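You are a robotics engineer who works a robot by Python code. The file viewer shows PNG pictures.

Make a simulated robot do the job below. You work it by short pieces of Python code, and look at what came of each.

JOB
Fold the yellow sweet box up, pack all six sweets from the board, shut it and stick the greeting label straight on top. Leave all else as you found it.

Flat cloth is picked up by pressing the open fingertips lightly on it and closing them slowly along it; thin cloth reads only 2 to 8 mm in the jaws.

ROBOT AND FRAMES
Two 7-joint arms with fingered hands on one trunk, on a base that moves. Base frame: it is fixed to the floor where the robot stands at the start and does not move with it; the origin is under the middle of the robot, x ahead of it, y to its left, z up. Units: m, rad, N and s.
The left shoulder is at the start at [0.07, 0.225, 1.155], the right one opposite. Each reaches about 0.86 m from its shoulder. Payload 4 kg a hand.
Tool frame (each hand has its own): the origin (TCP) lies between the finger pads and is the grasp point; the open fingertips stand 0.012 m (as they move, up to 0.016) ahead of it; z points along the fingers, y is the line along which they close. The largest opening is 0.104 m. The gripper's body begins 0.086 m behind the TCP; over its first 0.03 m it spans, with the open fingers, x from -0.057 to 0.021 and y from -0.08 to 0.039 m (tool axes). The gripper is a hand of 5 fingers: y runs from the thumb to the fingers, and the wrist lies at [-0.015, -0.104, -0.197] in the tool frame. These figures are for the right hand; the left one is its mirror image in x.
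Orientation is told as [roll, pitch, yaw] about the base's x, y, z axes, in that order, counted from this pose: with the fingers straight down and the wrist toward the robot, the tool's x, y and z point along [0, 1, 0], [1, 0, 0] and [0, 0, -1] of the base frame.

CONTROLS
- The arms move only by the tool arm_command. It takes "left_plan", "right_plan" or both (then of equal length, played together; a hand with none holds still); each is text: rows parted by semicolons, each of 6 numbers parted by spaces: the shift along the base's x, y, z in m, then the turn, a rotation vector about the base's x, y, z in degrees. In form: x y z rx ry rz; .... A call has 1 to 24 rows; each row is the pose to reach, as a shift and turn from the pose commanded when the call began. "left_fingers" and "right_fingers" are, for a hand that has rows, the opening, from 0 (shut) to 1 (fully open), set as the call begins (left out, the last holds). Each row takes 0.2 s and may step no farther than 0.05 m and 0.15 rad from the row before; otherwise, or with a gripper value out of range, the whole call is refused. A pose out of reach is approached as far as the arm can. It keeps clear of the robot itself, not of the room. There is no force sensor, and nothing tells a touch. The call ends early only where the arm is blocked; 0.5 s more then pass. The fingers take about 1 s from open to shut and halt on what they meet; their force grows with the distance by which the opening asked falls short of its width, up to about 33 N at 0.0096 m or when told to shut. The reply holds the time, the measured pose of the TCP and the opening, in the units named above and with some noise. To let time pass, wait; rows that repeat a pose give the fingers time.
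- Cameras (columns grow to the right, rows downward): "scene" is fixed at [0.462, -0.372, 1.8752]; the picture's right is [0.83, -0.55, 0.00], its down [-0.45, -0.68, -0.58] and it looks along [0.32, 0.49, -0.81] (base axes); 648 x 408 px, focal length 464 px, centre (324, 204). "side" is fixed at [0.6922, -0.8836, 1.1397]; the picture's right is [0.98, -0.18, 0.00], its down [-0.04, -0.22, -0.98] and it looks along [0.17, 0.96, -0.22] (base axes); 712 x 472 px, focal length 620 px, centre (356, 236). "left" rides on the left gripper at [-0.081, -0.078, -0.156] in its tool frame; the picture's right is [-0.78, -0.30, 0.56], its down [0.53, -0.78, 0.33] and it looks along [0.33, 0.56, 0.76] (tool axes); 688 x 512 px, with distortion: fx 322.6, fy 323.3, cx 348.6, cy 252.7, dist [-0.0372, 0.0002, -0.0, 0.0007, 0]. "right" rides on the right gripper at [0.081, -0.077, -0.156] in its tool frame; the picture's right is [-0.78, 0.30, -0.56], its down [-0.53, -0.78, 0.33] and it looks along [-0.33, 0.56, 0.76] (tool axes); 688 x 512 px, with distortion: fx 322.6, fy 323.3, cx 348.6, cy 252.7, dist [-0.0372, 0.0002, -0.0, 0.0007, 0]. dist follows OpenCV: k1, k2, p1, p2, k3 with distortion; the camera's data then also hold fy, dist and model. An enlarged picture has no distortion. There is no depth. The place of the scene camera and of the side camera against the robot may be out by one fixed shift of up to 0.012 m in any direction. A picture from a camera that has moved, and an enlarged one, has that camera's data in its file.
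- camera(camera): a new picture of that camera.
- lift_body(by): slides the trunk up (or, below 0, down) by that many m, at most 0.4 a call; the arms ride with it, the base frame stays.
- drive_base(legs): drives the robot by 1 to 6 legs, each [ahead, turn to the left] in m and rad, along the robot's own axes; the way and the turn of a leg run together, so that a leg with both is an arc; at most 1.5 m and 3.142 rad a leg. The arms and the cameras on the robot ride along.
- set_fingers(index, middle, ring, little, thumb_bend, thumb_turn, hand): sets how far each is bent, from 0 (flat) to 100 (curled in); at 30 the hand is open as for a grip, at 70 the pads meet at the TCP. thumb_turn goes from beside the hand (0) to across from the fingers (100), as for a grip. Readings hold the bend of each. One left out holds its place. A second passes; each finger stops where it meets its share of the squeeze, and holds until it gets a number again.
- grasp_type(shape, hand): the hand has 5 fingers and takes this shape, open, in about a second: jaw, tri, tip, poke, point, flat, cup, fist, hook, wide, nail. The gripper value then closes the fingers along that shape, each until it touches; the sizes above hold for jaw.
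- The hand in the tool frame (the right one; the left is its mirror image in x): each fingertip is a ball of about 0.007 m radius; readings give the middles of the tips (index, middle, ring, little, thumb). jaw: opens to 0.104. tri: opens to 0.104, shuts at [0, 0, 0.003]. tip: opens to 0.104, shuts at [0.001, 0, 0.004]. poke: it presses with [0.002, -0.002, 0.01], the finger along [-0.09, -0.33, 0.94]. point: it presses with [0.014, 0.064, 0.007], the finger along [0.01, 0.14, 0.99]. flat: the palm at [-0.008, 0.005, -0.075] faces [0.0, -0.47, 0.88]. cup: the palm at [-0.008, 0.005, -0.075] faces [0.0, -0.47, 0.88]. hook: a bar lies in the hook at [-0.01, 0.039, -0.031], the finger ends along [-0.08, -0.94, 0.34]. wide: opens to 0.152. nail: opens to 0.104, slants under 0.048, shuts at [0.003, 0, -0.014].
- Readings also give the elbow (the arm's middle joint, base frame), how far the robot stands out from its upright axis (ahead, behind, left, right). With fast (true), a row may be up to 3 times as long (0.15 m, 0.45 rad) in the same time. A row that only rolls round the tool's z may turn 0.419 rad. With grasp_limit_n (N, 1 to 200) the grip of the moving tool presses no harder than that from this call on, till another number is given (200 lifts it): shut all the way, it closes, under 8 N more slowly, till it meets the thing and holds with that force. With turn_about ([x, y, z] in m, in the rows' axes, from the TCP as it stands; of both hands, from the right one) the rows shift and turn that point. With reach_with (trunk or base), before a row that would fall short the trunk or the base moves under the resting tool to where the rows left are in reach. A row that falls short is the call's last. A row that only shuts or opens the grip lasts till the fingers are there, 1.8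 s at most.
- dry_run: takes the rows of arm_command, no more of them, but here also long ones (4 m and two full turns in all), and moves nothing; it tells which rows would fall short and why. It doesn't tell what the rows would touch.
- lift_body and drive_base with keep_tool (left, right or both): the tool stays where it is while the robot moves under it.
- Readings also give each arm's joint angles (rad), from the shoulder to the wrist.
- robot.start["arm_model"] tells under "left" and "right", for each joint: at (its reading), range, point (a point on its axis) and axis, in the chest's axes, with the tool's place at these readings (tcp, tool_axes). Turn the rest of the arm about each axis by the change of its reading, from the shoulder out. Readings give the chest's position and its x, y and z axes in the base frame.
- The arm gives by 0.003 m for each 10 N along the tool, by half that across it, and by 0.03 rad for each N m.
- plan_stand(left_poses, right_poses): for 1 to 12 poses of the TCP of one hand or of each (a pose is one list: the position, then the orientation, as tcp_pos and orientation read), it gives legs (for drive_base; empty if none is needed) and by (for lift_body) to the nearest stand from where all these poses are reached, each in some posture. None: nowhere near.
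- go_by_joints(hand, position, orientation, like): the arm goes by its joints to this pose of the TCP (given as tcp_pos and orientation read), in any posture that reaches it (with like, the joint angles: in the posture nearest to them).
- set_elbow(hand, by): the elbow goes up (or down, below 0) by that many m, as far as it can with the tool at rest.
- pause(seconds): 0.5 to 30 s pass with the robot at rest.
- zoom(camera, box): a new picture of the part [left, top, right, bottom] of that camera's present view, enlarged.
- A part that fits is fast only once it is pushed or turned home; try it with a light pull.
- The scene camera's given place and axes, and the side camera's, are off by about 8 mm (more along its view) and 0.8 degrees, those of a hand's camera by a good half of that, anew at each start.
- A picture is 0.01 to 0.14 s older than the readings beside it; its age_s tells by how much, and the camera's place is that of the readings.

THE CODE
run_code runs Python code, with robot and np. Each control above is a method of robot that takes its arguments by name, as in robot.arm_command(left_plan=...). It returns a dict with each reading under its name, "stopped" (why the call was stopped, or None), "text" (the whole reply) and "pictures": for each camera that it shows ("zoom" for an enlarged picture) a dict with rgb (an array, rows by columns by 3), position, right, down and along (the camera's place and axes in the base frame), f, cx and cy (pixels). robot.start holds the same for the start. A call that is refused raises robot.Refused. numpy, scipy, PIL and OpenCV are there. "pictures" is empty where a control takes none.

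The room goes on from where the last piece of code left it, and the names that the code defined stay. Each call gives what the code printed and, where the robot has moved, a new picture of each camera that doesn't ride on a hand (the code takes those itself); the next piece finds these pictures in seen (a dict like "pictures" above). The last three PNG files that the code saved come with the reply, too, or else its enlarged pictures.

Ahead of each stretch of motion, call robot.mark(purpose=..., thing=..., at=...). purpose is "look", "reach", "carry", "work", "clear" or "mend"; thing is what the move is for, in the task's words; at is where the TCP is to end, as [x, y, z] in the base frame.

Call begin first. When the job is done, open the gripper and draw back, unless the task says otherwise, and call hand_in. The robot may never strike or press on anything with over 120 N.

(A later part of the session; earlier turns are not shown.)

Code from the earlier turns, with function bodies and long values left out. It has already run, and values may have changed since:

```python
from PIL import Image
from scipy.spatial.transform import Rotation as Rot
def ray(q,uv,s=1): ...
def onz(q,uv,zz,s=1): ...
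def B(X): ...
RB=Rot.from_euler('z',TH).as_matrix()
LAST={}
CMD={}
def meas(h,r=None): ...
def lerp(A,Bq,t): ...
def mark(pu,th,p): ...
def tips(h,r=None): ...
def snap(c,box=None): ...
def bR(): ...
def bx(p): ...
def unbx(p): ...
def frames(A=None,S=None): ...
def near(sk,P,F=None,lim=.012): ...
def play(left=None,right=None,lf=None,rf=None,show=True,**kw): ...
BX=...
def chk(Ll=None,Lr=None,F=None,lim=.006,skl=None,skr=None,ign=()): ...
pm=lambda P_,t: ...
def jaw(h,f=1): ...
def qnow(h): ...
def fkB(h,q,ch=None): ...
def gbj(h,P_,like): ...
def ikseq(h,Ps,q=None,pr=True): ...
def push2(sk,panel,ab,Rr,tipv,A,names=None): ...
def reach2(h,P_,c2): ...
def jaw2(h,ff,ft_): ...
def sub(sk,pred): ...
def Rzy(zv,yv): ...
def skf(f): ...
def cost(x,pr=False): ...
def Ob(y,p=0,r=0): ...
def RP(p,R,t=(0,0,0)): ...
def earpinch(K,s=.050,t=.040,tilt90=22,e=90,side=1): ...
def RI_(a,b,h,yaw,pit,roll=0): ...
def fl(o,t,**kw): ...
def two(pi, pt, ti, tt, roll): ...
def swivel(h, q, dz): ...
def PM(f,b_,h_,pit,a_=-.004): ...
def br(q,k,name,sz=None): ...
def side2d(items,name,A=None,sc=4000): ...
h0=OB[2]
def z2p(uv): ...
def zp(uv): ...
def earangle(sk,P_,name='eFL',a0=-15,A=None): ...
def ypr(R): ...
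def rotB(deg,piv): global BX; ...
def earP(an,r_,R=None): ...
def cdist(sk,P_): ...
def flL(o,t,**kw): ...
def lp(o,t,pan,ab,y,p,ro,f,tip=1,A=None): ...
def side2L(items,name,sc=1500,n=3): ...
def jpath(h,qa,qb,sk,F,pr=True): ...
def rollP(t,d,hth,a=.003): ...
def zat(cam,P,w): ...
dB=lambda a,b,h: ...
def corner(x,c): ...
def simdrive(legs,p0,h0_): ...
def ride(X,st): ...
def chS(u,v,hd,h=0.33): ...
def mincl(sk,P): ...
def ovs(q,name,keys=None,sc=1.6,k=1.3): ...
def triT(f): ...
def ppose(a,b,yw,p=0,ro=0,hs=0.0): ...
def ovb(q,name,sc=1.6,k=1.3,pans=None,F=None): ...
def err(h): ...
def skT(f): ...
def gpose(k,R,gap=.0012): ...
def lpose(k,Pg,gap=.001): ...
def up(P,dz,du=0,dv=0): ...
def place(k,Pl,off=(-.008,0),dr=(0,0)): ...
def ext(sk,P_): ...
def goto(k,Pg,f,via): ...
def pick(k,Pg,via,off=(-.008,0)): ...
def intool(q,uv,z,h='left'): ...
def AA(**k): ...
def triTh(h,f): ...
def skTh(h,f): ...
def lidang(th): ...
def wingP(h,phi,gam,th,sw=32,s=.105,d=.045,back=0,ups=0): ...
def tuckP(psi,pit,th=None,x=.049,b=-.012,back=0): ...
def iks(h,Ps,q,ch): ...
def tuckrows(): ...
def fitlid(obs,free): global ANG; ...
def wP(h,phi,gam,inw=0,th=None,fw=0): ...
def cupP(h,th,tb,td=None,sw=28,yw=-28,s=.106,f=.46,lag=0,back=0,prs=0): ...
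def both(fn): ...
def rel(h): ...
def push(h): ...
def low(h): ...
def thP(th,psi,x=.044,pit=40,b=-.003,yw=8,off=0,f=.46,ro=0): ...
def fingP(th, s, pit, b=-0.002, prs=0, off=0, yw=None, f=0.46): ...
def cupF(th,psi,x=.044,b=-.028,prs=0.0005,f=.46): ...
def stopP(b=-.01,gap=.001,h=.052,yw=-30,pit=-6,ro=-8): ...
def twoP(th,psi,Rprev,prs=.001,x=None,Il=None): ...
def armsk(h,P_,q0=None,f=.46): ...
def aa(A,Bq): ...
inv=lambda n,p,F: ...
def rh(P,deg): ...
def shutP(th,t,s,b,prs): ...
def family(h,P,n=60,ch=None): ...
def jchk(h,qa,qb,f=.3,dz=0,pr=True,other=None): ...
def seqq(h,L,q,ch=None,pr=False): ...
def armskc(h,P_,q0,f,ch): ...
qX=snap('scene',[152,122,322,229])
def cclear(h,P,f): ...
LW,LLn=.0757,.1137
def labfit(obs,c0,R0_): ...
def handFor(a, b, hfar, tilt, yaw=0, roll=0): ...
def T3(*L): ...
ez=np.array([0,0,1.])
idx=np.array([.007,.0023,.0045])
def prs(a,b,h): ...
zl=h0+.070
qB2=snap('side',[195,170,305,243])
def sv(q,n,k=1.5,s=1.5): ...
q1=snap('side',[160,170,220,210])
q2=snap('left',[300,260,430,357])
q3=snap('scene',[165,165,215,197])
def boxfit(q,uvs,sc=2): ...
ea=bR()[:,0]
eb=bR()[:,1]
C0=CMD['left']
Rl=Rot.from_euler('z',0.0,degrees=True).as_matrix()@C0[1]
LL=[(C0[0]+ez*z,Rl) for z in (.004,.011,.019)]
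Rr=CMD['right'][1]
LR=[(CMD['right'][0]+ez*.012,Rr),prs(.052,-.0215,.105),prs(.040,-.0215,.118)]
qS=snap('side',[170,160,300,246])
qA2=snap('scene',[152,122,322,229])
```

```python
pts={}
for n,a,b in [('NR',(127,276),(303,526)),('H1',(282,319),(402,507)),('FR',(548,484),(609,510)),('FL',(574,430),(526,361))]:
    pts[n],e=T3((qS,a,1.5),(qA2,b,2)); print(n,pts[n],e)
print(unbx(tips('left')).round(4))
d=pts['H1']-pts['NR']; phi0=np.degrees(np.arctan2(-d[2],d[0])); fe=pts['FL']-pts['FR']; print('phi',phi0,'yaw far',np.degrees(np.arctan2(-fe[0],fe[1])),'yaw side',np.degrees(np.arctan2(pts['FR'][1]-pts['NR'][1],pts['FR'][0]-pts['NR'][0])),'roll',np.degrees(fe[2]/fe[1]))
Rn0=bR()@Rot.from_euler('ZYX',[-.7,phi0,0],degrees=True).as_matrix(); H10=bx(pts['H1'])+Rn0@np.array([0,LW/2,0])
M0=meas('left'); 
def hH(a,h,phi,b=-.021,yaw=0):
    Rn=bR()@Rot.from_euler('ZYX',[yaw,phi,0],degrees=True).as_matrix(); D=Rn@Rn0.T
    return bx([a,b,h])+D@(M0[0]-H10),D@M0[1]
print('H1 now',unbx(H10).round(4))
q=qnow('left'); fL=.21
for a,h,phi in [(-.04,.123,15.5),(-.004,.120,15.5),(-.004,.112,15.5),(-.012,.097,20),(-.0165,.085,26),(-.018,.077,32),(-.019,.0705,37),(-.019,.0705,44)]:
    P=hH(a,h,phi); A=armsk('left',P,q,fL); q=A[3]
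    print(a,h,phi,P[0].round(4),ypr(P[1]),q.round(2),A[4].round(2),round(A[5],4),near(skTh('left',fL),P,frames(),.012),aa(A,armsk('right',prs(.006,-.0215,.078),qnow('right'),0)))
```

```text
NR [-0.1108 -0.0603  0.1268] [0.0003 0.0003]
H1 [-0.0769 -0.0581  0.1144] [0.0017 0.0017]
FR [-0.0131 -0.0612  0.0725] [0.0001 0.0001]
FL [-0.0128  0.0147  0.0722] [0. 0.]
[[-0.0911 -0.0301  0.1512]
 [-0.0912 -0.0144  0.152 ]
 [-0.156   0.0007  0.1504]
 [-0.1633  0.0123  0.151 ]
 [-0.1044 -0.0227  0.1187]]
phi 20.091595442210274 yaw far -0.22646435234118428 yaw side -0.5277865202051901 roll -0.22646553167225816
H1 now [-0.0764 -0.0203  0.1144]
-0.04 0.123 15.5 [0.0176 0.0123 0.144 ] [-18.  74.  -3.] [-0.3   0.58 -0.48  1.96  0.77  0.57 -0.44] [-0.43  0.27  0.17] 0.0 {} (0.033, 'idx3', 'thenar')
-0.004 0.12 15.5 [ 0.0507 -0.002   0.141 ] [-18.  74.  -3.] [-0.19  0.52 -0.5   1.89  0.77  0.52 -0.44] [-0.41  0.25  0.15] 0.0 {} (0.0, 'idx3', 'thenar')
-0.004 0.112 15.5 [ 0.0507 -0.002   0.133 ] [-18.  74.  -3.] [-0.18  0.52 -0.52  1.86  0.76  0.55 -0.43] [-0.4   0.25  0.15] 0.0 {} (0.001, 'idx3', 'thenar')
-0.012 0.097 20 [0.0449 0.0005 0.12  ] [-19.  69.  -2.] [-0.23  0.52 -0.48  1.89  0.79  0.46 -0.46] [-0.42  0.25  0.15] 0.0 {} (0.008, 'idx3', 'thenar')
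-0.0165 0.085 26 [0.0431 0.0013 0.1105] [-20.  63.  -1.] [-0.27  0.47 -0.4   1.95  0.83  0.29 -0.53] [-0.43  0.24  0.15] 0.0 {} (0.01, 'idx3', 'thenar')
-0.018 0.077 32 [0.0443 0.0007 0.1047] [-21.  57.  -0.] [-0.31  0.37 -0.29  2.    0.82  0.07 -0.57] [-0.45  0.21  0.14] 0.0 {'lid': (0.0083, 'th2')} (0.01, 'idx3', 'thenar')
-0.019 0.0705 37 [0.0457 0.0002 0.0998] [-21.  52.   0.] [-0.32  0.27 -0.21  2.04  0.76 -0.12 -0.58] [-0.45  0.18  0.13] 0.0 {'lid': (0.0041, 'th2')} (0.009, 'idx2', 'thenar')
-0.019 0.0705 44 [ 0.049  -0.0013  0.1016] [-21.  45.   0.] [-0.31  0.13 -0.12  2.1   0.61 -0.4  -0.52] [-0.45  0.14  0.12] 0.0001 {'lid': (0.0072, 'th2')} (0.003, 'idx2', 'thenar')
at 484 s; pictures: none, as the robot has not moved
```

```python
def onb(q,uv,b,sc):
    o=unbx(B(q['o'])); d=(ray(q,uv,sc)@RB)@bR(); return o+d*(b-o[1])/d[1]
NRp=onb(qS,(127,276),-.0603,1.5); H1p=onb(qS,(282,319),-.0606,1.5); d=H1p-NRp; phi0=np.degrees(np.arctan2(-d[2],d[0])); print(NRp.round(4),H1p.round(4),phi0,np.linalg.norm(d))
H1p=NRp+d/np.linalg.norm(d)*LLn/3
Rn0=bR()@Rot.from_euler('ZYX',[-.4,phi0,0],degrees=True).as_matrix(); H10=bx(H1p)+Rn0@np.array([0,LW/2,0]); print('H1',unbx(H10).round(4),'to far',(pts['FR']-H1p).round(4))
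dC=CMD['left'][0]-M0[0]
LL=[]; q=qnow('left')
for a,h,phi in [(-.066,.1215,17),(-.04,.122,17),(-.014,.121,17),(-.0025,.1175,17),(-.003,.111,17),(-.0095,.100,18),(-.015,.089,19.5),(-.018,.080,21)]:
    P=hH(a,h,phi); P=(P[0]+dC,P[1]); LL.append(P); A=armsk('left',P,q,fL); q=A[3]
    print(a,h,phi,P[0].round(4),ypr(P[1]),q.round(2),near(skTh('left',fL),P,frames(),.012),aa(A,armsk('right',meas('right'),qnow('right'),0)))
for ln in (0,8,12):
    Rr2=Rot.from_rotvec(eb*np.radians(ln)).as_matrix()@Rr
    for a in (.010,.004,0):
        Bq=armsk('right',(bx([a,-.0215,.078])-Rr2@idx,Rr2),qnow('right'),0); print(ln,a,aa(A,Bq),Bq[3].round(2))
```

```text
[-0.111  -0.0603  0.1267] [-0.0749 -0.0606  0.1152] 17.655316444568786 0.03795577346650128
H1 [-0.0747 -0.0228  0.1152] to far [ 0.0618 -0.0006 -0.0427]
-0.066 0.1215 17 [-0.0053  0.0261  0.1438] [-19.  70.  -2.] [-0.41  0.63 -0.41  2.06  0.82  0.51 -0.47] {} (0.096, 'mid1', 'cam')
-0.04 0.122 17 [0.0186 0.0157 0.1443] [-19.  70.  -2.] [-0.33  0.58 -0.42  2.02  0.83  0.45 -0.48] {} (0.071, 'idx3', 'thenar')
-0.014 0.121 17 [0.0424 0.0054 0.1433] [-19.  70.  -2.] [-0.25  0.53 -0.44  1.97  0.83  0.41 -0.49] {} (0.046, 'idx3', 'thenar')
-0.0025 0.1175 17 [0.053  0.0008 0.1398] [-19.  70.  -2.] [-0.21  0.51 -0.46  1.93  0.83  0.41 -0.49] {} (0.037, 'idx3', 'thenar')
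-0.003 0.111 17 [0.0525 0.001  0.1333] [-19.  70.  -2.] [-0.21  0.52 -0.47  1.91  0.82  0.43 -0.47] {} (0.04, 'idx3', 'thenar')
-0.0095 0.1 18 [0.0469 0.0035 0.1228] [-20.  69.  -2.] [-0.22  0.53 -0.48  1.9   0.81  0.44 -0.47] {} (0.05, 'idx3', 'th2')
-0.015 0.089 19.5 [0.0424 0.0054 0.1125] [-20.  67.  -2.] [-0.24  0.53 -0.48  1.9   0.82  0.44 -0.47] {} (0.055, 'mid3', 'idx3')
-0.018 0.08 21 [0.0402 0.0064 0.1041] [-20.  66.  -1.] [-0.25  0.53 -0.47  1.89  0.82  0.42 -0.48] {'lid': (0.0068, 'th2')} (0.057, 'mid3', 'idx3')
0 0.01 (0.022, 'idx3', 'thenar') [ 1.45  0.16 -1.91  1.46  1.09 -0.68  0.67]
0 0.004 (0.017, 'idx3', 'thenar') [ 1.45  0.16 -1.9   1.48  1.07 -0.69  0.7 ]
0 0 (0.014, 'idx3', 'thenar') [ 1.45  0.16 -1.9   1.49  1.06 -0.7   0.71]
8 0.01 (0.029, 'idx3', 'thenar') [ 1.43  0.17 -1.87  1.38  1.37 -0.65  0.45]
8 0.004 (0.024, 'idx3', 'thenar') [ 1.43  0.17 -1.88  1.39  1.35 -0.64  0.48]
8 0 (0.02, 'idx3', 'thenar') [ 1.43  0.17 -1.88  1.41  1.33 -0.64  0.51]
12 0.01 (0.032, 'idx3', 'thenar') [ 1.39  0.18 -1.81  1.33  1.48 -0.67  0.33]
12 0.004 (0.027, 'idx3', 'thenar') [ 1.39  0.18 -1.83  1.35  1.46 -0.67  0.36]
12 0 (0.024, 'idx3', 'thenar') [ 1.4   0.18 -1.83  1.36  1.45 -0.66  0.38]
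at 484 s; pictures: none, as the robot has not moved
```

```python
mark('mend','greeting label',LL[-1][0])
r=play(left=LL)
qS=snap('side',[170,160,300,246]); sv(qS,'a.png')
qA2=snap('scene',[152,122,322,229]); sv(qA2,'b.png',1.3,2)
qR2=snap('right'); sv(qR2,'c.png',1.3)
print(unbx(tips('left')).round(4))
```

```text
t 486.6 stopped: None chest [-0.437 -0.127  0.44 ]
  left [0.0409 0.007  0.1031] ypr [-20.1  65.3  -1.5] w 0.0183 q [-0.25  0.53 -0.46  1.9   0.81  0.41 -0.47] el [-0.42  0.26  0.16]
  right [ 0.1203 -0.0325  0.124 ] ypr [52.  -2.1 -0.1] w 0.0 q [ 1.53  0.18 -1.88  1.43  1.26 -0.69  0.53] el [-0.04 -0.39  0.42]
  err left [ 0.0007  0.0006 -0.001 ] [ 0.1  0.3 -0.2]
[[-0.032  -0.0267  0.1162]
 [-0.0321 -0.011   0.1169]
 [-0.097   0.0039  0.1195]
 [-0.1042  0.0154  0.1205]
 [-0.0466 -0.0188  0.0847]]
at 487 s; pictures: scene, side, a.png, b.png, c.png
```

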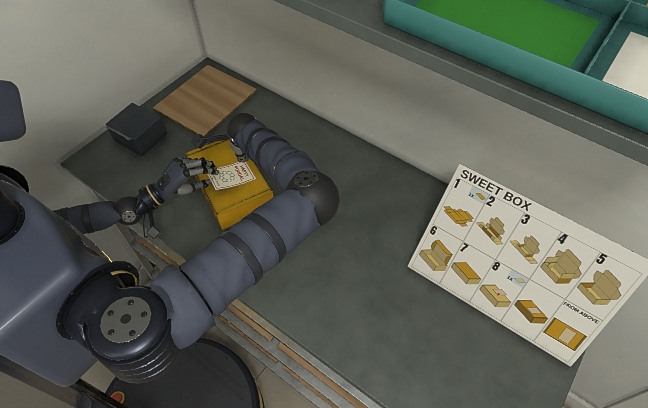

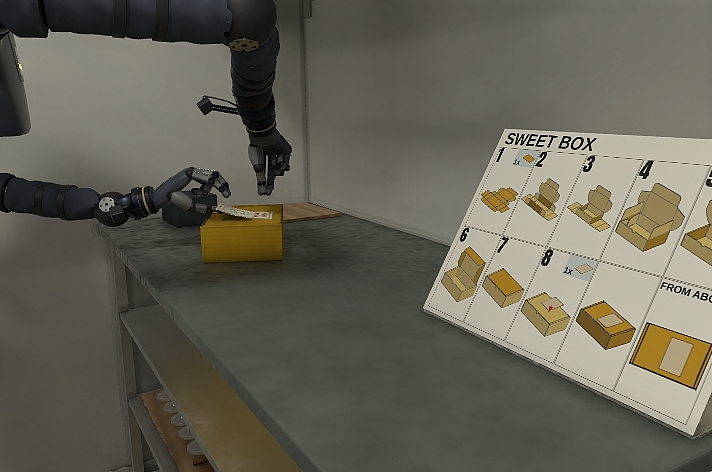

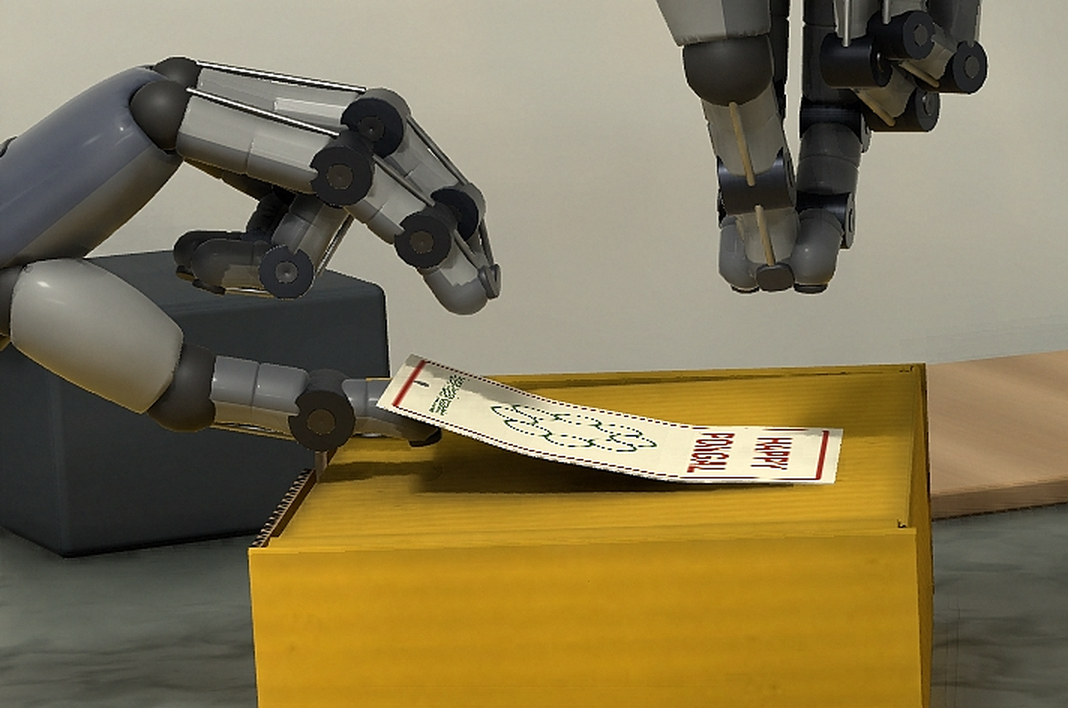

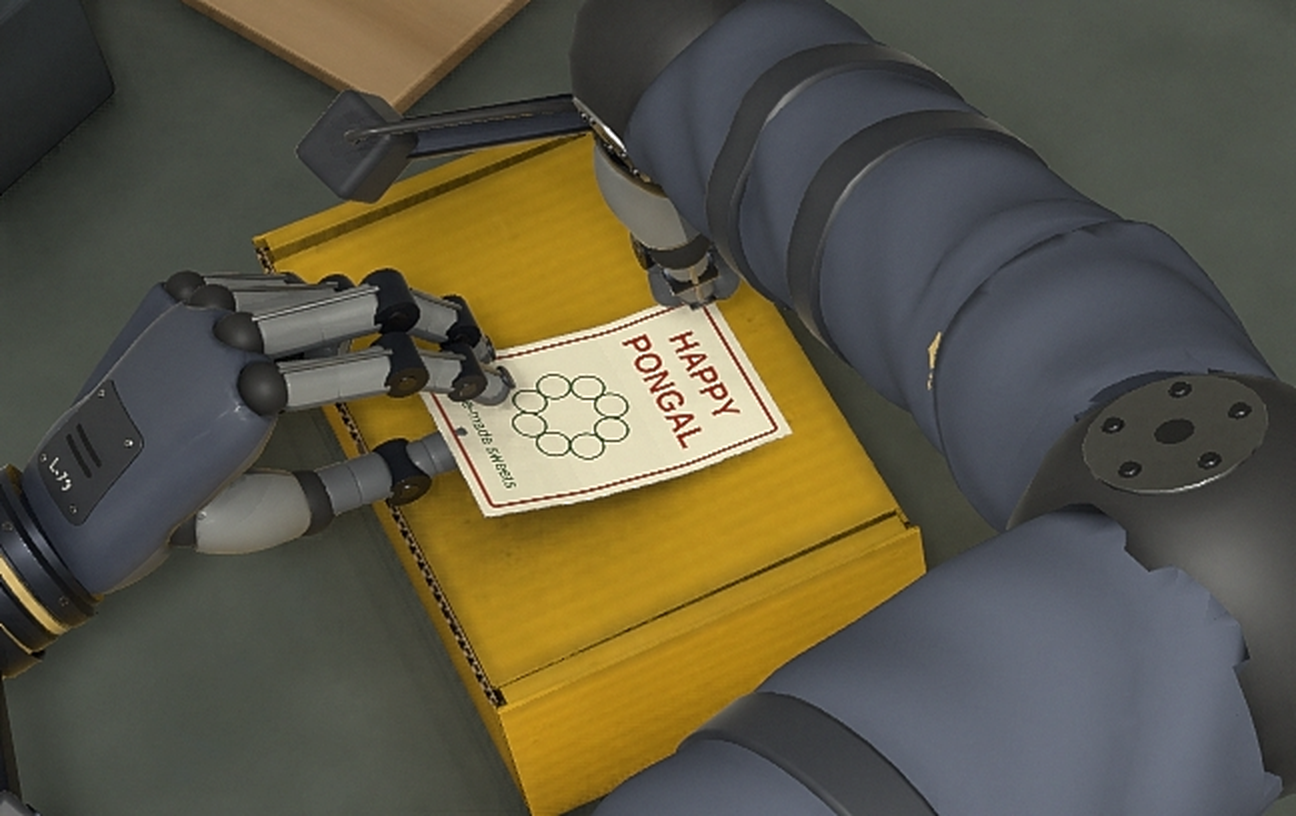

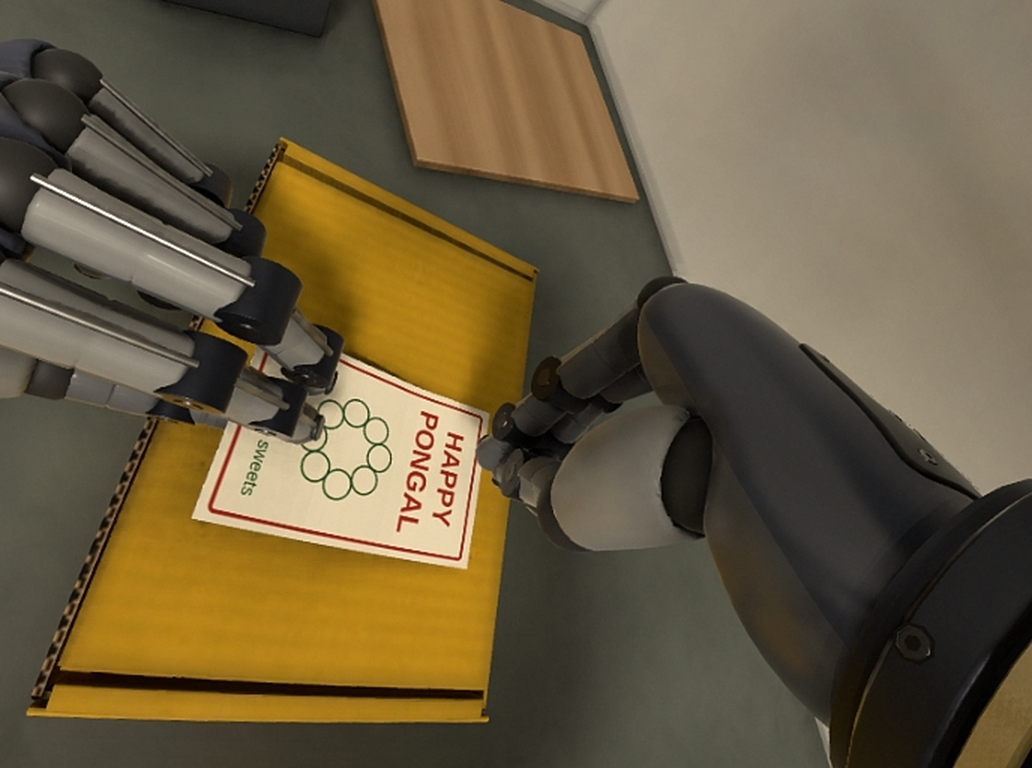

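```python
print('NR',T3((qS,(376,405),1.5),(qA2,(486,517),2)),'FR',T3((qS,(835,483),1.5),(qA2,(793,433),2)))
for nm,q_,sc,p1,p2 in [('far edge scene',qA2,2,(717,307),(793,433)),('far edge R',qR2,1.5,(489,411),(467,569)),('back R',qR2,1.5,(535,290),(487,680)),('back scene',qA2,2,(790,325),(903,510))]:
    a=unbx(B(onz(q_,p1,zl,sc))); b=unbx(B(onz(q_,p2,zl,sc))); d=a-b; print(nm,a.round(4),b.round(4),round(np.degrees(np.arctan2(d[1],d[0])),2))
```

```text
NR (array([-0.0537, -0.0595,  0.0932]), array([0.0002, 0.0002])) FR (array([ 0.0568, -0.0599,  0.0702]), array([0.0001, 0.0001]))
far edge scene [0.0571 0.0062 0.07  ] [ 0.057  -0.0597  0.07  ] 89.85
far edge R [0.0589 0.0161 0.07  ] [ 0.0597 -0.0608  0.07  ] 90.59
back R [0.0777 0.1014 0.07  ] [ 0.0773 -0.1045  0.07  ] 89.88
back scene [ 0.0766 -0.0143  0.07  ] [ 0.076 -0.109  0.07 ] 89.67
at 487 s; pictures: none, as the robot has not moved
```

```python
mark('work','greeting label',prs(.038,-.0215,.0705)[0])
r=play(right=[prs(.038,-.0215,h) for h in (.098,.084,.077,.072,.069,.069)])
print(unbx(tips('right')).round(4))
C0=CMD['left']
LR=[prs(.038,-.0215,.080),prs(.032,-.0215,.089),prs(.012,-.0215,.091),prs(.003,-.0215,.086),prs(.003,-.0215,.081),prs(.003,-.0215,.0765),prs(.003,-.0215,.072),prs(.003,-.0215,.069)]
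LL=[(C0[0]+ea*a,C0[1]) for a in (0,0,0,0,.0012,.003,.0035,.0035)]
mark('work','greeting label',LR[-1][0])
r=play(left=LL,right=LR)
print(unbx(tips('right')).round(4)); print(unbx(tips('left')).round(4),LAST['left_fingertips'])
qS=snap('side',[190,175,290,241]); sv(qS,'a.png')
qA2=snap('scene',[152,122,322,229]); sv(qA2,'b.png',1.3,2)
qL2=snap('left',[280,240,500,404]); sv(qL2,'c.png',2)
```

```text
t 487.9 stopped: None chest [-0.438 -0.128  0.441]
  left [0.0414 0.0051 0.1054] ypr [-20.   65.4  -1.4] w 0.0205 q [-0.25  0.53 -0.46  1.89  0.81  0.41 -0.46] el [-0.42  0.26  0.15]
  right [ 0.1195 -0.0304  0.0819] ypr [51.8 -1.6 -0.1] w 0.0 q [ 1.44  0.16 -1.9   1.37  1.18 -0.64  0.55] el [-0.04 -0.38  0.39]
  err right [0.001  0.003  0.0083] [ 0.2 -0.3 -0.2]
[[ 0.0358 -0.019   0.0789]
 [ 0.0526 -0.0238  0.0803]
 [ 0.0664 -0.0309  0.148 ]
 [ 0.0786 -0.0344  0.1532]
 [ 0.0432 -0.0234  0.0806]]
t 490.0 stopped: None chest [-0.439 -0.128  0.44 ]
  left [0.0426 0.0054 0.1037] ypr [-19.9  65.3  -1.4] w 0.0188 q [-0.24  0.52 -0.46  1.89  0.81  0.4  -0.47] el [-0.42  0.26  0.15]
  right [ 0.0882 -0.0171  0.0796] ypr [51.8 -1.6 -0.1] w 0.0 q [ 1.45  0.15 -1.91  1.47  1.06 -0.68  0.71] el [-0.04 -0.38  0.39]
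  err left [-0.0008  0.0005 -0.0004] [0.1 0.3 0.1]
  err right [0.0019 0.0025 0.006 ] [ 0.2 -0.3 -0.2]
[[ 0.0018 -0.0192  0.0766]
 [ 0.0187 -0.0239  0.078 ]
 [ 0.0325 -0.0311  0.1457]
 [ 0.0447 -0.0345  0.1509]
 [ 0.0092 -0.0236  0.0783]]
[[-0.0298 -0.0274  0.1168]
 [-0.03   -0.0117  0.1175]
 [-0.0949  0.0028  0.1201]
 [-0.1022  0.0144  0.1211]
 [-0.0454 -0.0209  0.0839]] [[-0.0082, 0.0163, 0.0043], [0.0075, 0.0173, 0.0043], [0.0245, -0.0071, -0.0553], [0.0363, -0.0089, -0.062], [-0.0007, -0.0199, 0.0041]]
at 490 s; pictures: scene, side, a.png, b.png, c.png
```

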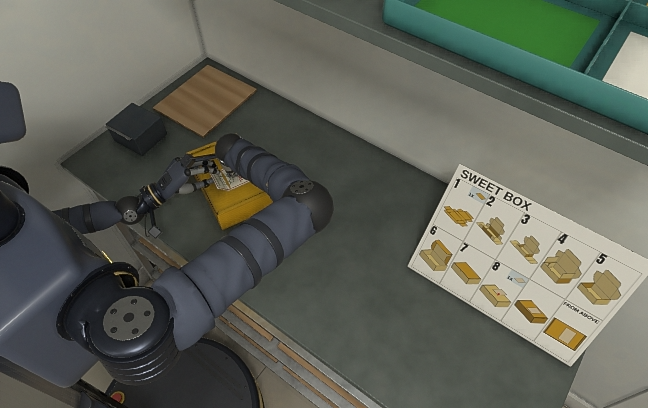

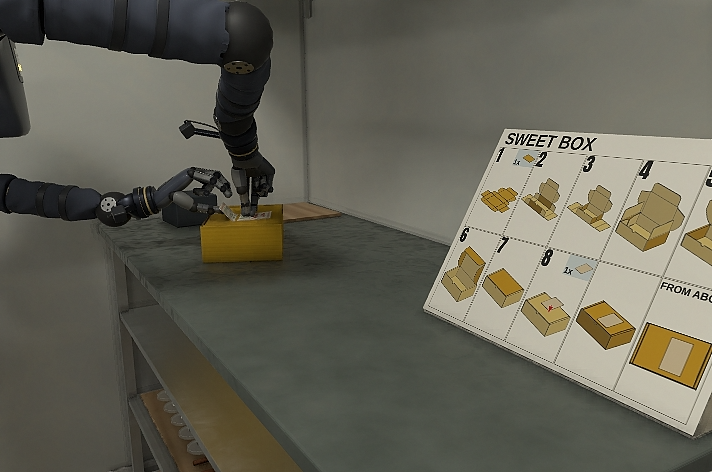

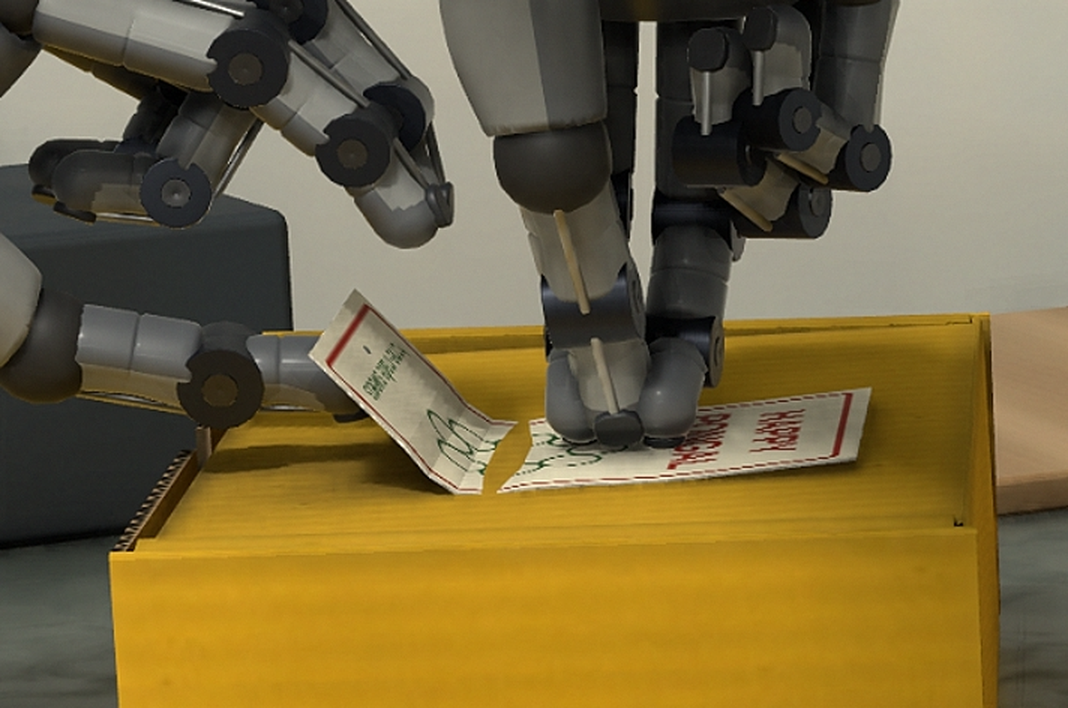

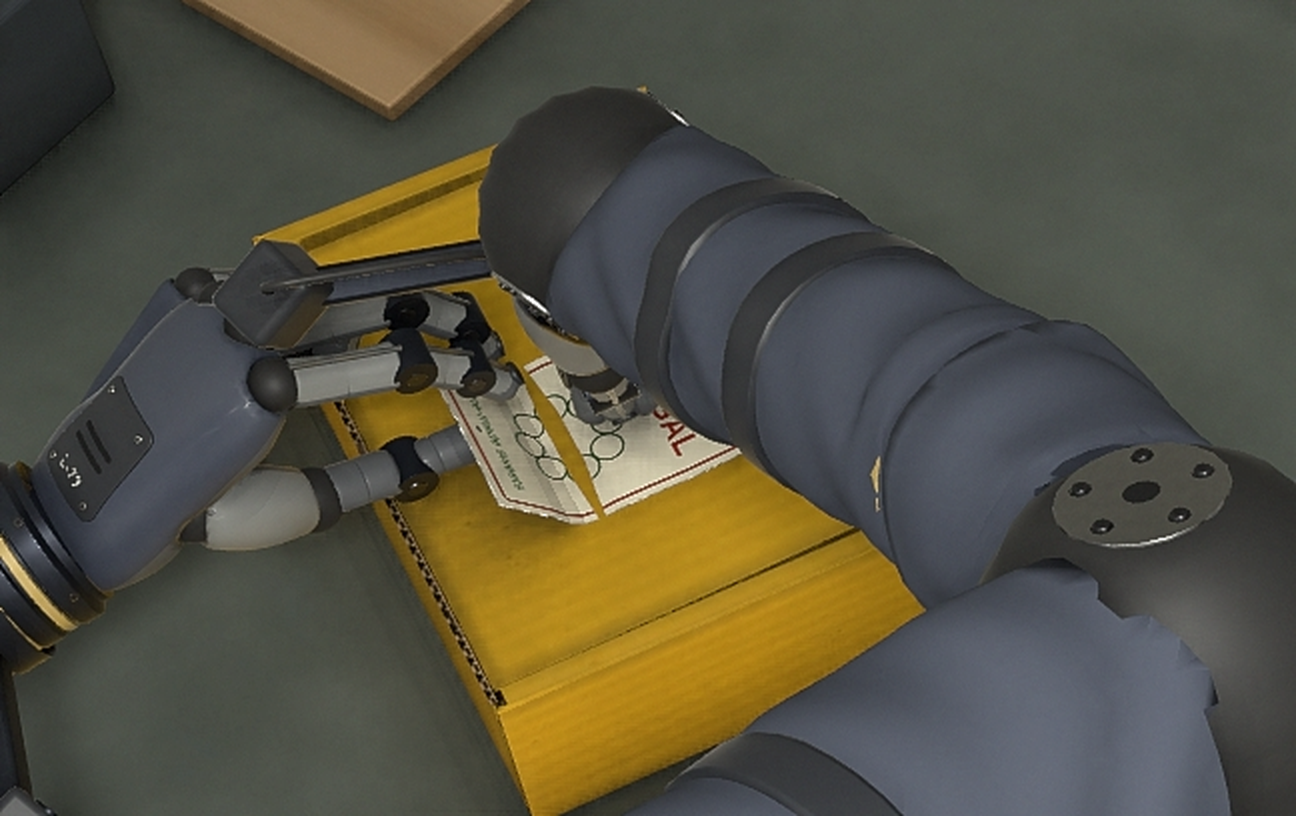

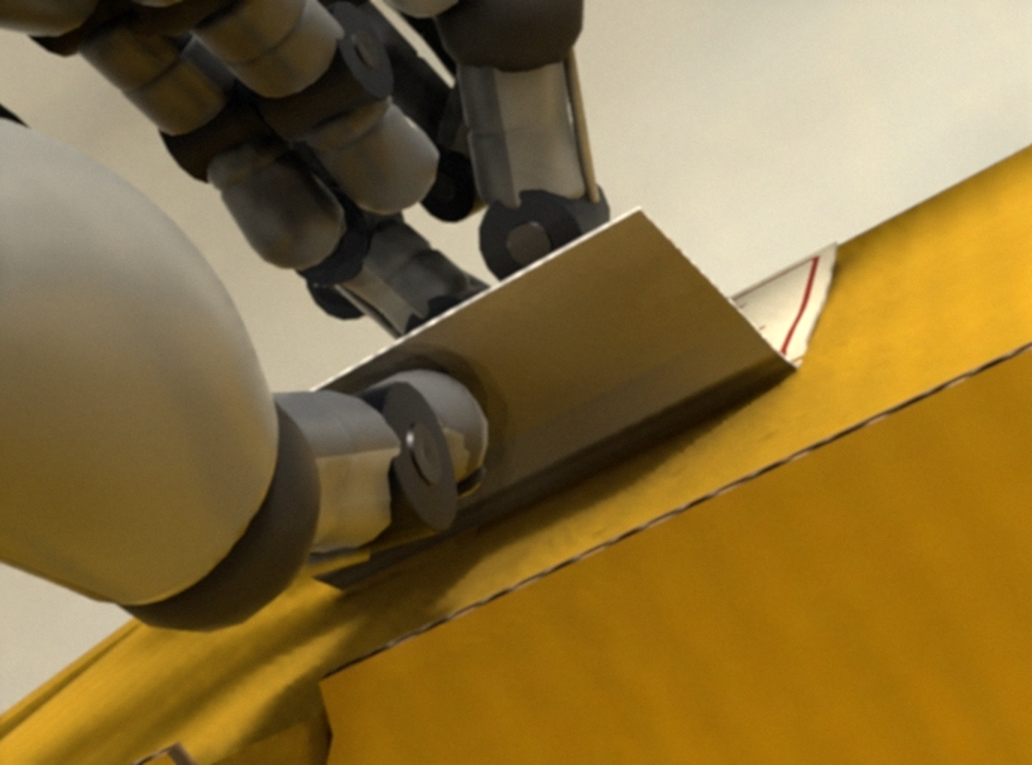

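```python
print('FR',onb(qS,(856,461),-.060,1.5).round(4),'H2',onb(qS,(690,478),-.060,1.5).round(4),'H1',onb(qS,(470,494),-.060,1.5).round(4),'NR',onb(qS,(308,355),-.0595,1.5).round(4))
C0=CMD['left']
LL=[(C0[0]+ea*a,C0[1]) for a in (-.002,-.004,-.006,-.008)]
mark('clear','greeting label',C0[0]-ea*.08+ez*.02)
r=play(left=LL)
print(unbx(tips('left')).round(4),LAST['left_fingertips'])
qS=snap('side',[190,175,290,241]); sv(qS,'a.png')
qL2=snap('left',[280,240,500,404]); sv(qL2,'c.png',2)
```

```text
FR [ 0.0538 -0.06    0.0718] H2 [ 0.0224 -0.06    0.0695] H1 [-0.019  -0.06    0.0678] NR [-0.0476 -0.0595  0.0953]
t 491.2 stopped: None chest [-0.438 -0.128  0.439]
  left [0.038  0.0081 0.1038] ypr [-20.1  65.3  -1.5] w 0.0195 q [-0.26  0.53 -0.46  1.9   0.81  0.42 -0.46] el [-0.42  0.26  0.16]
  right [ 0.0883 -0.017   0.0796] ypr [51.9 -1.6  0. ] w 0.0 q [ 1.45  0.15 -1.91  1.47  1.06 -0.68  0.71] el [-0.04 -0.38  0.39]
  err left [ 0.0019 -0.0001 -0.0003] [ 0.   0.3 -0.3]
[[-0.0351 -0.0269  0.1169]
 [-0.0352 -0.0111  0.1176]
 [-0.1001  0.0038  0.1201]
 [-0.1073  0.0154  0.1212]
 [-0.0513 -0.0194  0.0845]] [[-0.0082, 0.0163, 0.0043], [0.0075, 0.0173, 0.0043], [0.0245, -0.0071, -0.0553], [0.0363, -0.0089, -0.062], [0.0001, -0.0197, 0.0033]]
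at 491 s; pictures: scene, side, a.png, c.png
```

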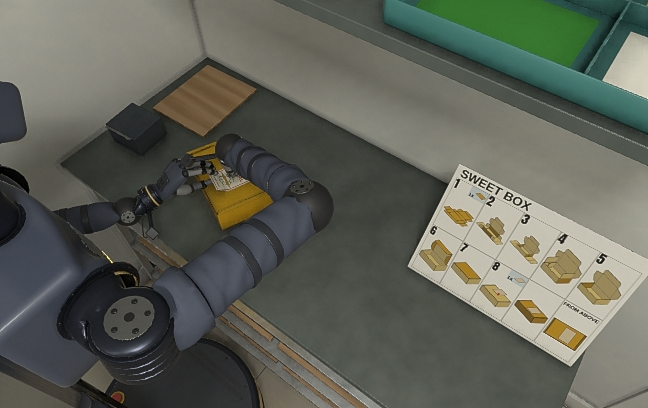

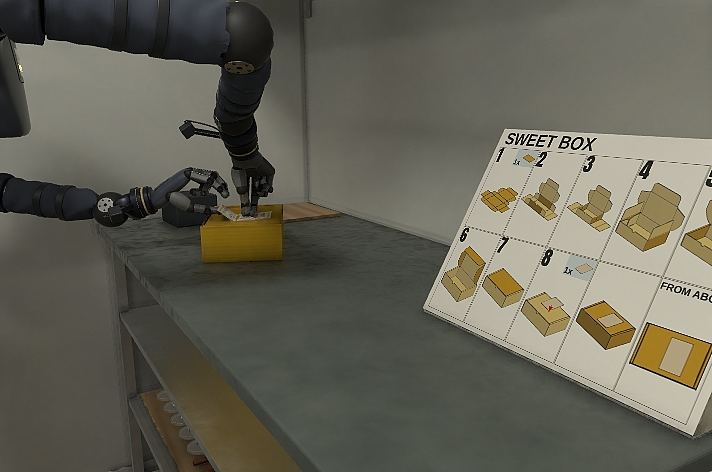

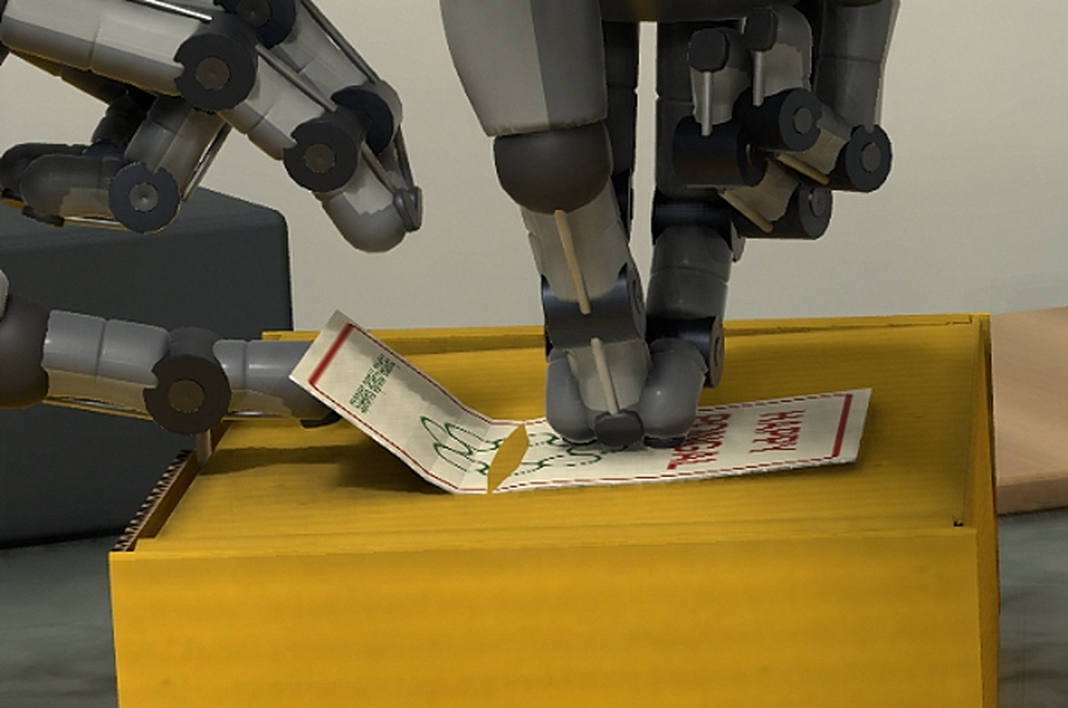

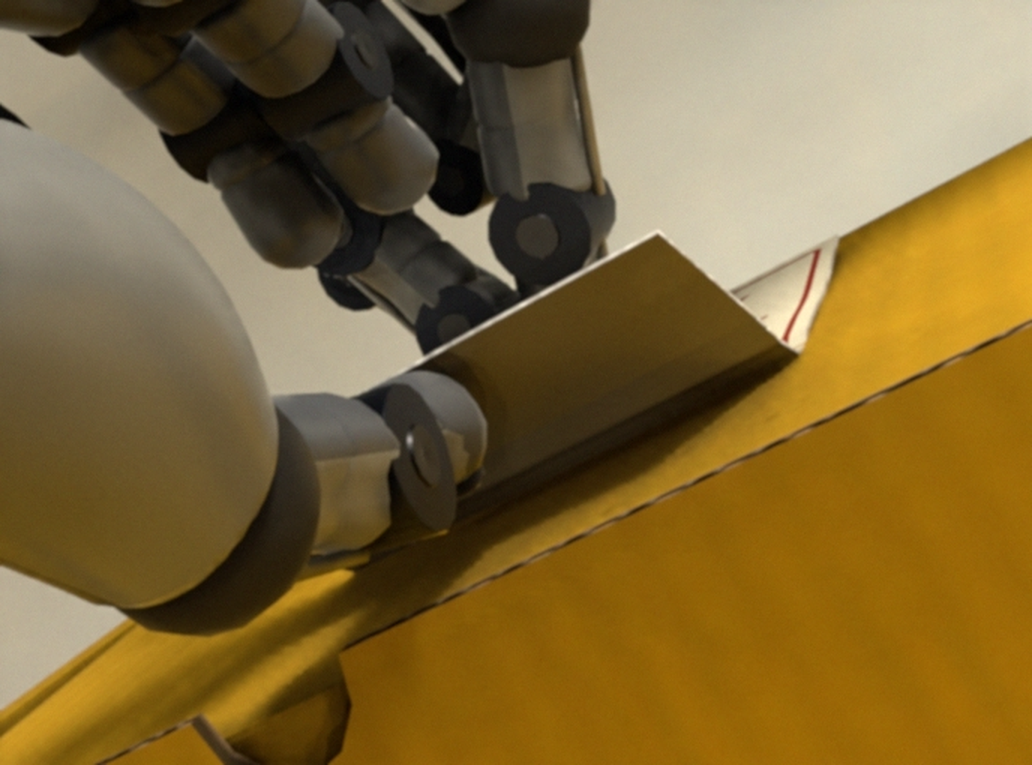

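```python
C0=CMD['left']
LL=[(C0[0]+ea*a,C0[1]) for a in (-.0025,-.005,-.008,-.011,-.014)]
r=play(left=LL)
print(unbx(tips('left')).round(4),LAST['left_fingertips'])
qS=snap('side',[190,175,290,241]); sv(qS,'a.png')
qL2=snap('left',[280,240,500,404]); sv(qL2,'c.png',2)
```

```text
t 492.7 stopped: None chest [-0.437 -0.127  0.442]
  left [0.0219 0.0132 0.1039] ypr [-20.   65.7  -1.4] w 0.0199 q [-0.3   0.56 -0.46  1.92  0.81  0.45 -0.46] el [-0.43  0.27  0.16]
  right [ 0.0859 -0.016   0.0797] ypr [51.9 -1.6  0. ] w 0.0 q [ 1.44  0.15 -1.91  1.47  1.06 -0.68  0.71] el [-0.04 -0.38  0.4 ]
  err left [-0.0013 -0.0005 -0.0002] [-0.  -0.1  0. ]
[[-0.052  -0.0285  0.117 ]
 [-0.0521 -0.0128  0.1178]
 [-0.1171  0.0018  0.1199]
 [-0.1244  0.0134  0.121 ]
 [-0.0662 -0.0211  0.0868]] [[-0.0082, 0.0163, 0.0043], [0.0075, 0.0173, 0.0043], [0.0245, -0.0071, -0.0553], [0.0363, -0.0089, -0.062], [0.0, -0.0169, 0.004]]
at 493 s; pictures: scene, side, a.png, c.png
```

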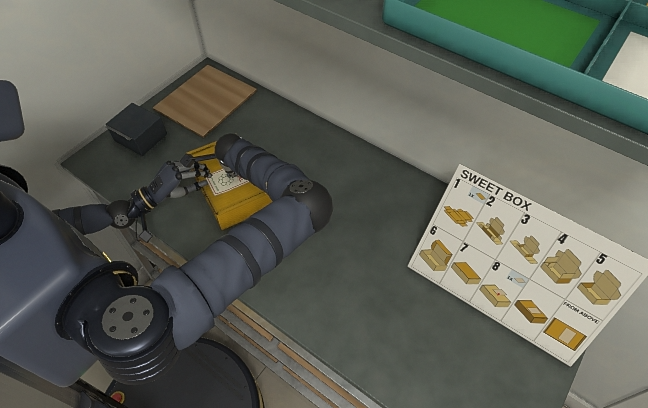

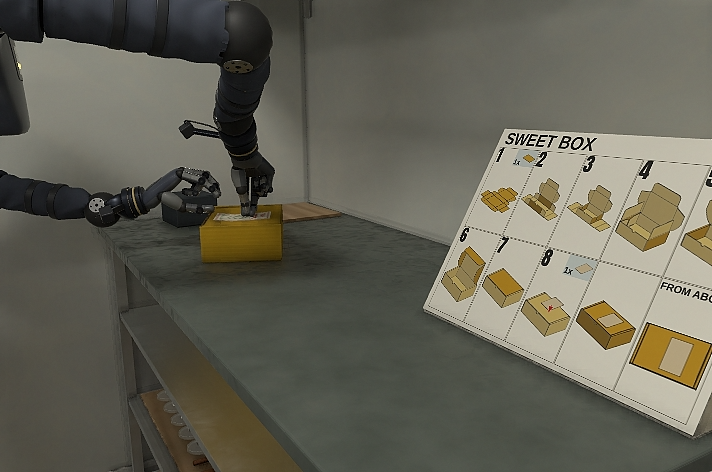

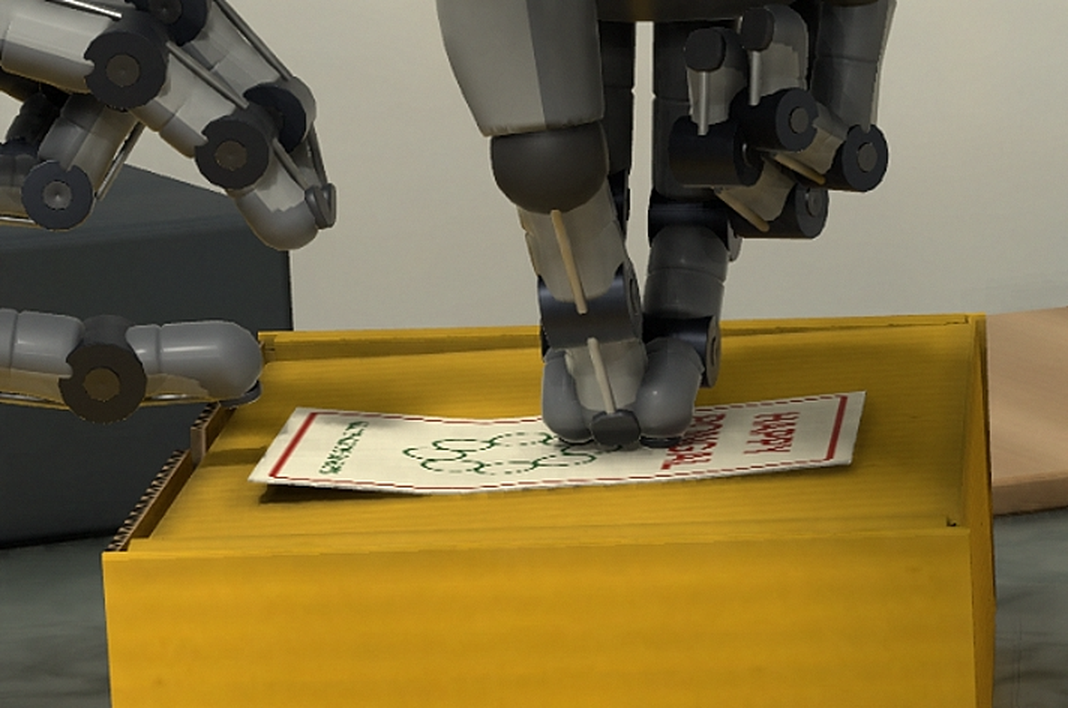

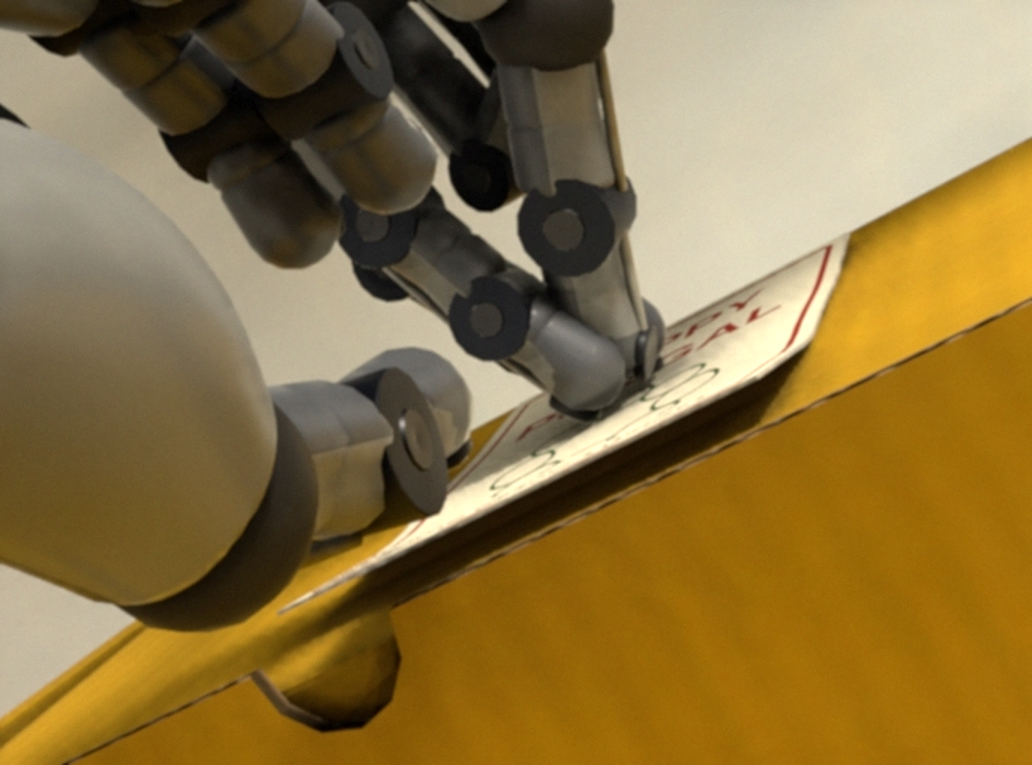

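```python
BX['c']=BX['c']-ea*.0012
C0=CMD['left']; PLend=(C0[0]-ea*.105+ez*.055+eb*.02,C0[1])
LL=[(C0[0]-ea*.02+ez*.005,C0[1])]+[lerp((C0[0]-ea*.02+ez*.005,C0[1]),PLend,t) for t in (.3,.6,.85,1)]
LR=[prs(.003,-.0215,.078),prs(.001,-.0215,.087),prs(-.018,-.0215,.091),prs(-.038,-.0215,.088),prs(-.042,-.0215,.081),prs(-.042,-.0215,.075),prs(-.042,-.0215,.070),prs(-.042,-.0215,.0665),prs(-.042,-.0215,.0665)]
ql_,qr_=qnow('left'),qnow('right')
for i,b in enumerate(LR):
    a=LL[min(i,len(LL)-1)]; A=armsk('left',a,ql_,.5); Bq=armsk('right',b,qr_,0); ql_,qr_=A[3],Bq[3]; print(aa(A,Bq),ql_.round(2),A[4].round(2),cclear('left',a,.2),near(skTh('left',.2),a,frames(),.015))
mark('work','greeting label',LR[-1][0])
r=play(left=LL,right=LR)
print(unbx(tips('right')).round(4))
qS=snap('side',[190,175,290,241]); sv(qS,'a.png')
qL2=snap('left',[340,290,600,484]); sv(qL2,'c.png',1.6)
```

```text
(0.04, 'idx3', 'thenar') [-0.36  0.6  -0.44  1.97  0.81  0.47 -0.46] [-0.45  0.28  0.18] (np.float64(0.0606), 'wrist') {'F': (0.0143, 'th2')}
(0.063, 'idx3', 'thenar') [-0.46  0.65 -0.39  2.05  0.83  0.49 -0.46] [-0.47  0.29  0.2 ] (np.float64(0.0839), 'wrist') {}
(0.068, 'idx1', 'cam') [-0.56  0.71 -0.32  2.13  0.84  0.51 -0.46] [-0.49  0.31  0.22] (np.float64(0.108), 'wrist') {}
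(0.061, 'idx1', 'cam') [-0.66  0.77 -0.27  2.19  0.86  0.55 -0.45] [-0.5   0.32  0.24] (np.float64(0.1264), 'wrist') {}
(0.058, 'idx2', 'cam') [-0.72  0.8  -0.23  2.22  0.86  0.57 -0.44] [-0.51  0.33  0.25] (np.float64(0.1365), 'wrist') {}
(0.055, 'idx2', 'cam') [-0.72  0.8  -0.23  2.22  0.86  0.57 -0.44] [-0.51  0.33  0.25] (np.float64(0.1365), 'wrist') {}
(0.053, 'idx2', 'cam') [-0.72  0.8  -0.23  2.22  0.86  0.57 -0.44] [-0.51  0.33  0.25] (np.float64(0.1365), 'wrist') {}
(0.051, 'idx2', 'cam') [-0.72  0.8  -0.23  2.22  0.86  0.57 -0.44] [-0.51  0.33  0.25] (np.float64(0.1365), 'wrist') {}
(0.051, 'idx2', 'cam') [-0.72  0.8  -0.23  2.22  0.86  0.57 -0.44] [-0.51  0.33  0.25] (np.float64(0.1365), 'wrist') {}
t 495.3 stopped: None chest [-0.437 -0.128  0.441]
  left [-0.0647  0.0745  0.1607] ypr [-20.1  65.7  -1.4] w 0.0199 q [-0.72  0.8  -0.22  2.22  0.86  0.57 -0.43] el [-0.51  0.33  0.25]
  right [0.0441 0.0012 0.0777] ypr [51.8 -1.6 -0.1] w 0.0 q [ 1.42  0.13 -1.91  1.58  0.91 -0.76  0.89] el [-0.04 -0.37  0.39]
  err left [0.0005 0.0007 0.0016] [-0.  -0.1 -0.1]
  err right [0.0001 0.0024 0.0066] [ 0.2 -0.3 -0.2]
[[-0.0443 -0.0214  0.0747]
 [-0.0279 -0.0247  0.0761]
 [-0.0141 -0.0319  0.1438]
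 [-0.0019 -0.0353  0.149 ]
 [-0.0373 -0.0231  0.077 ]]
at 495 s; pictures: scene, side, a.png, c.png
```

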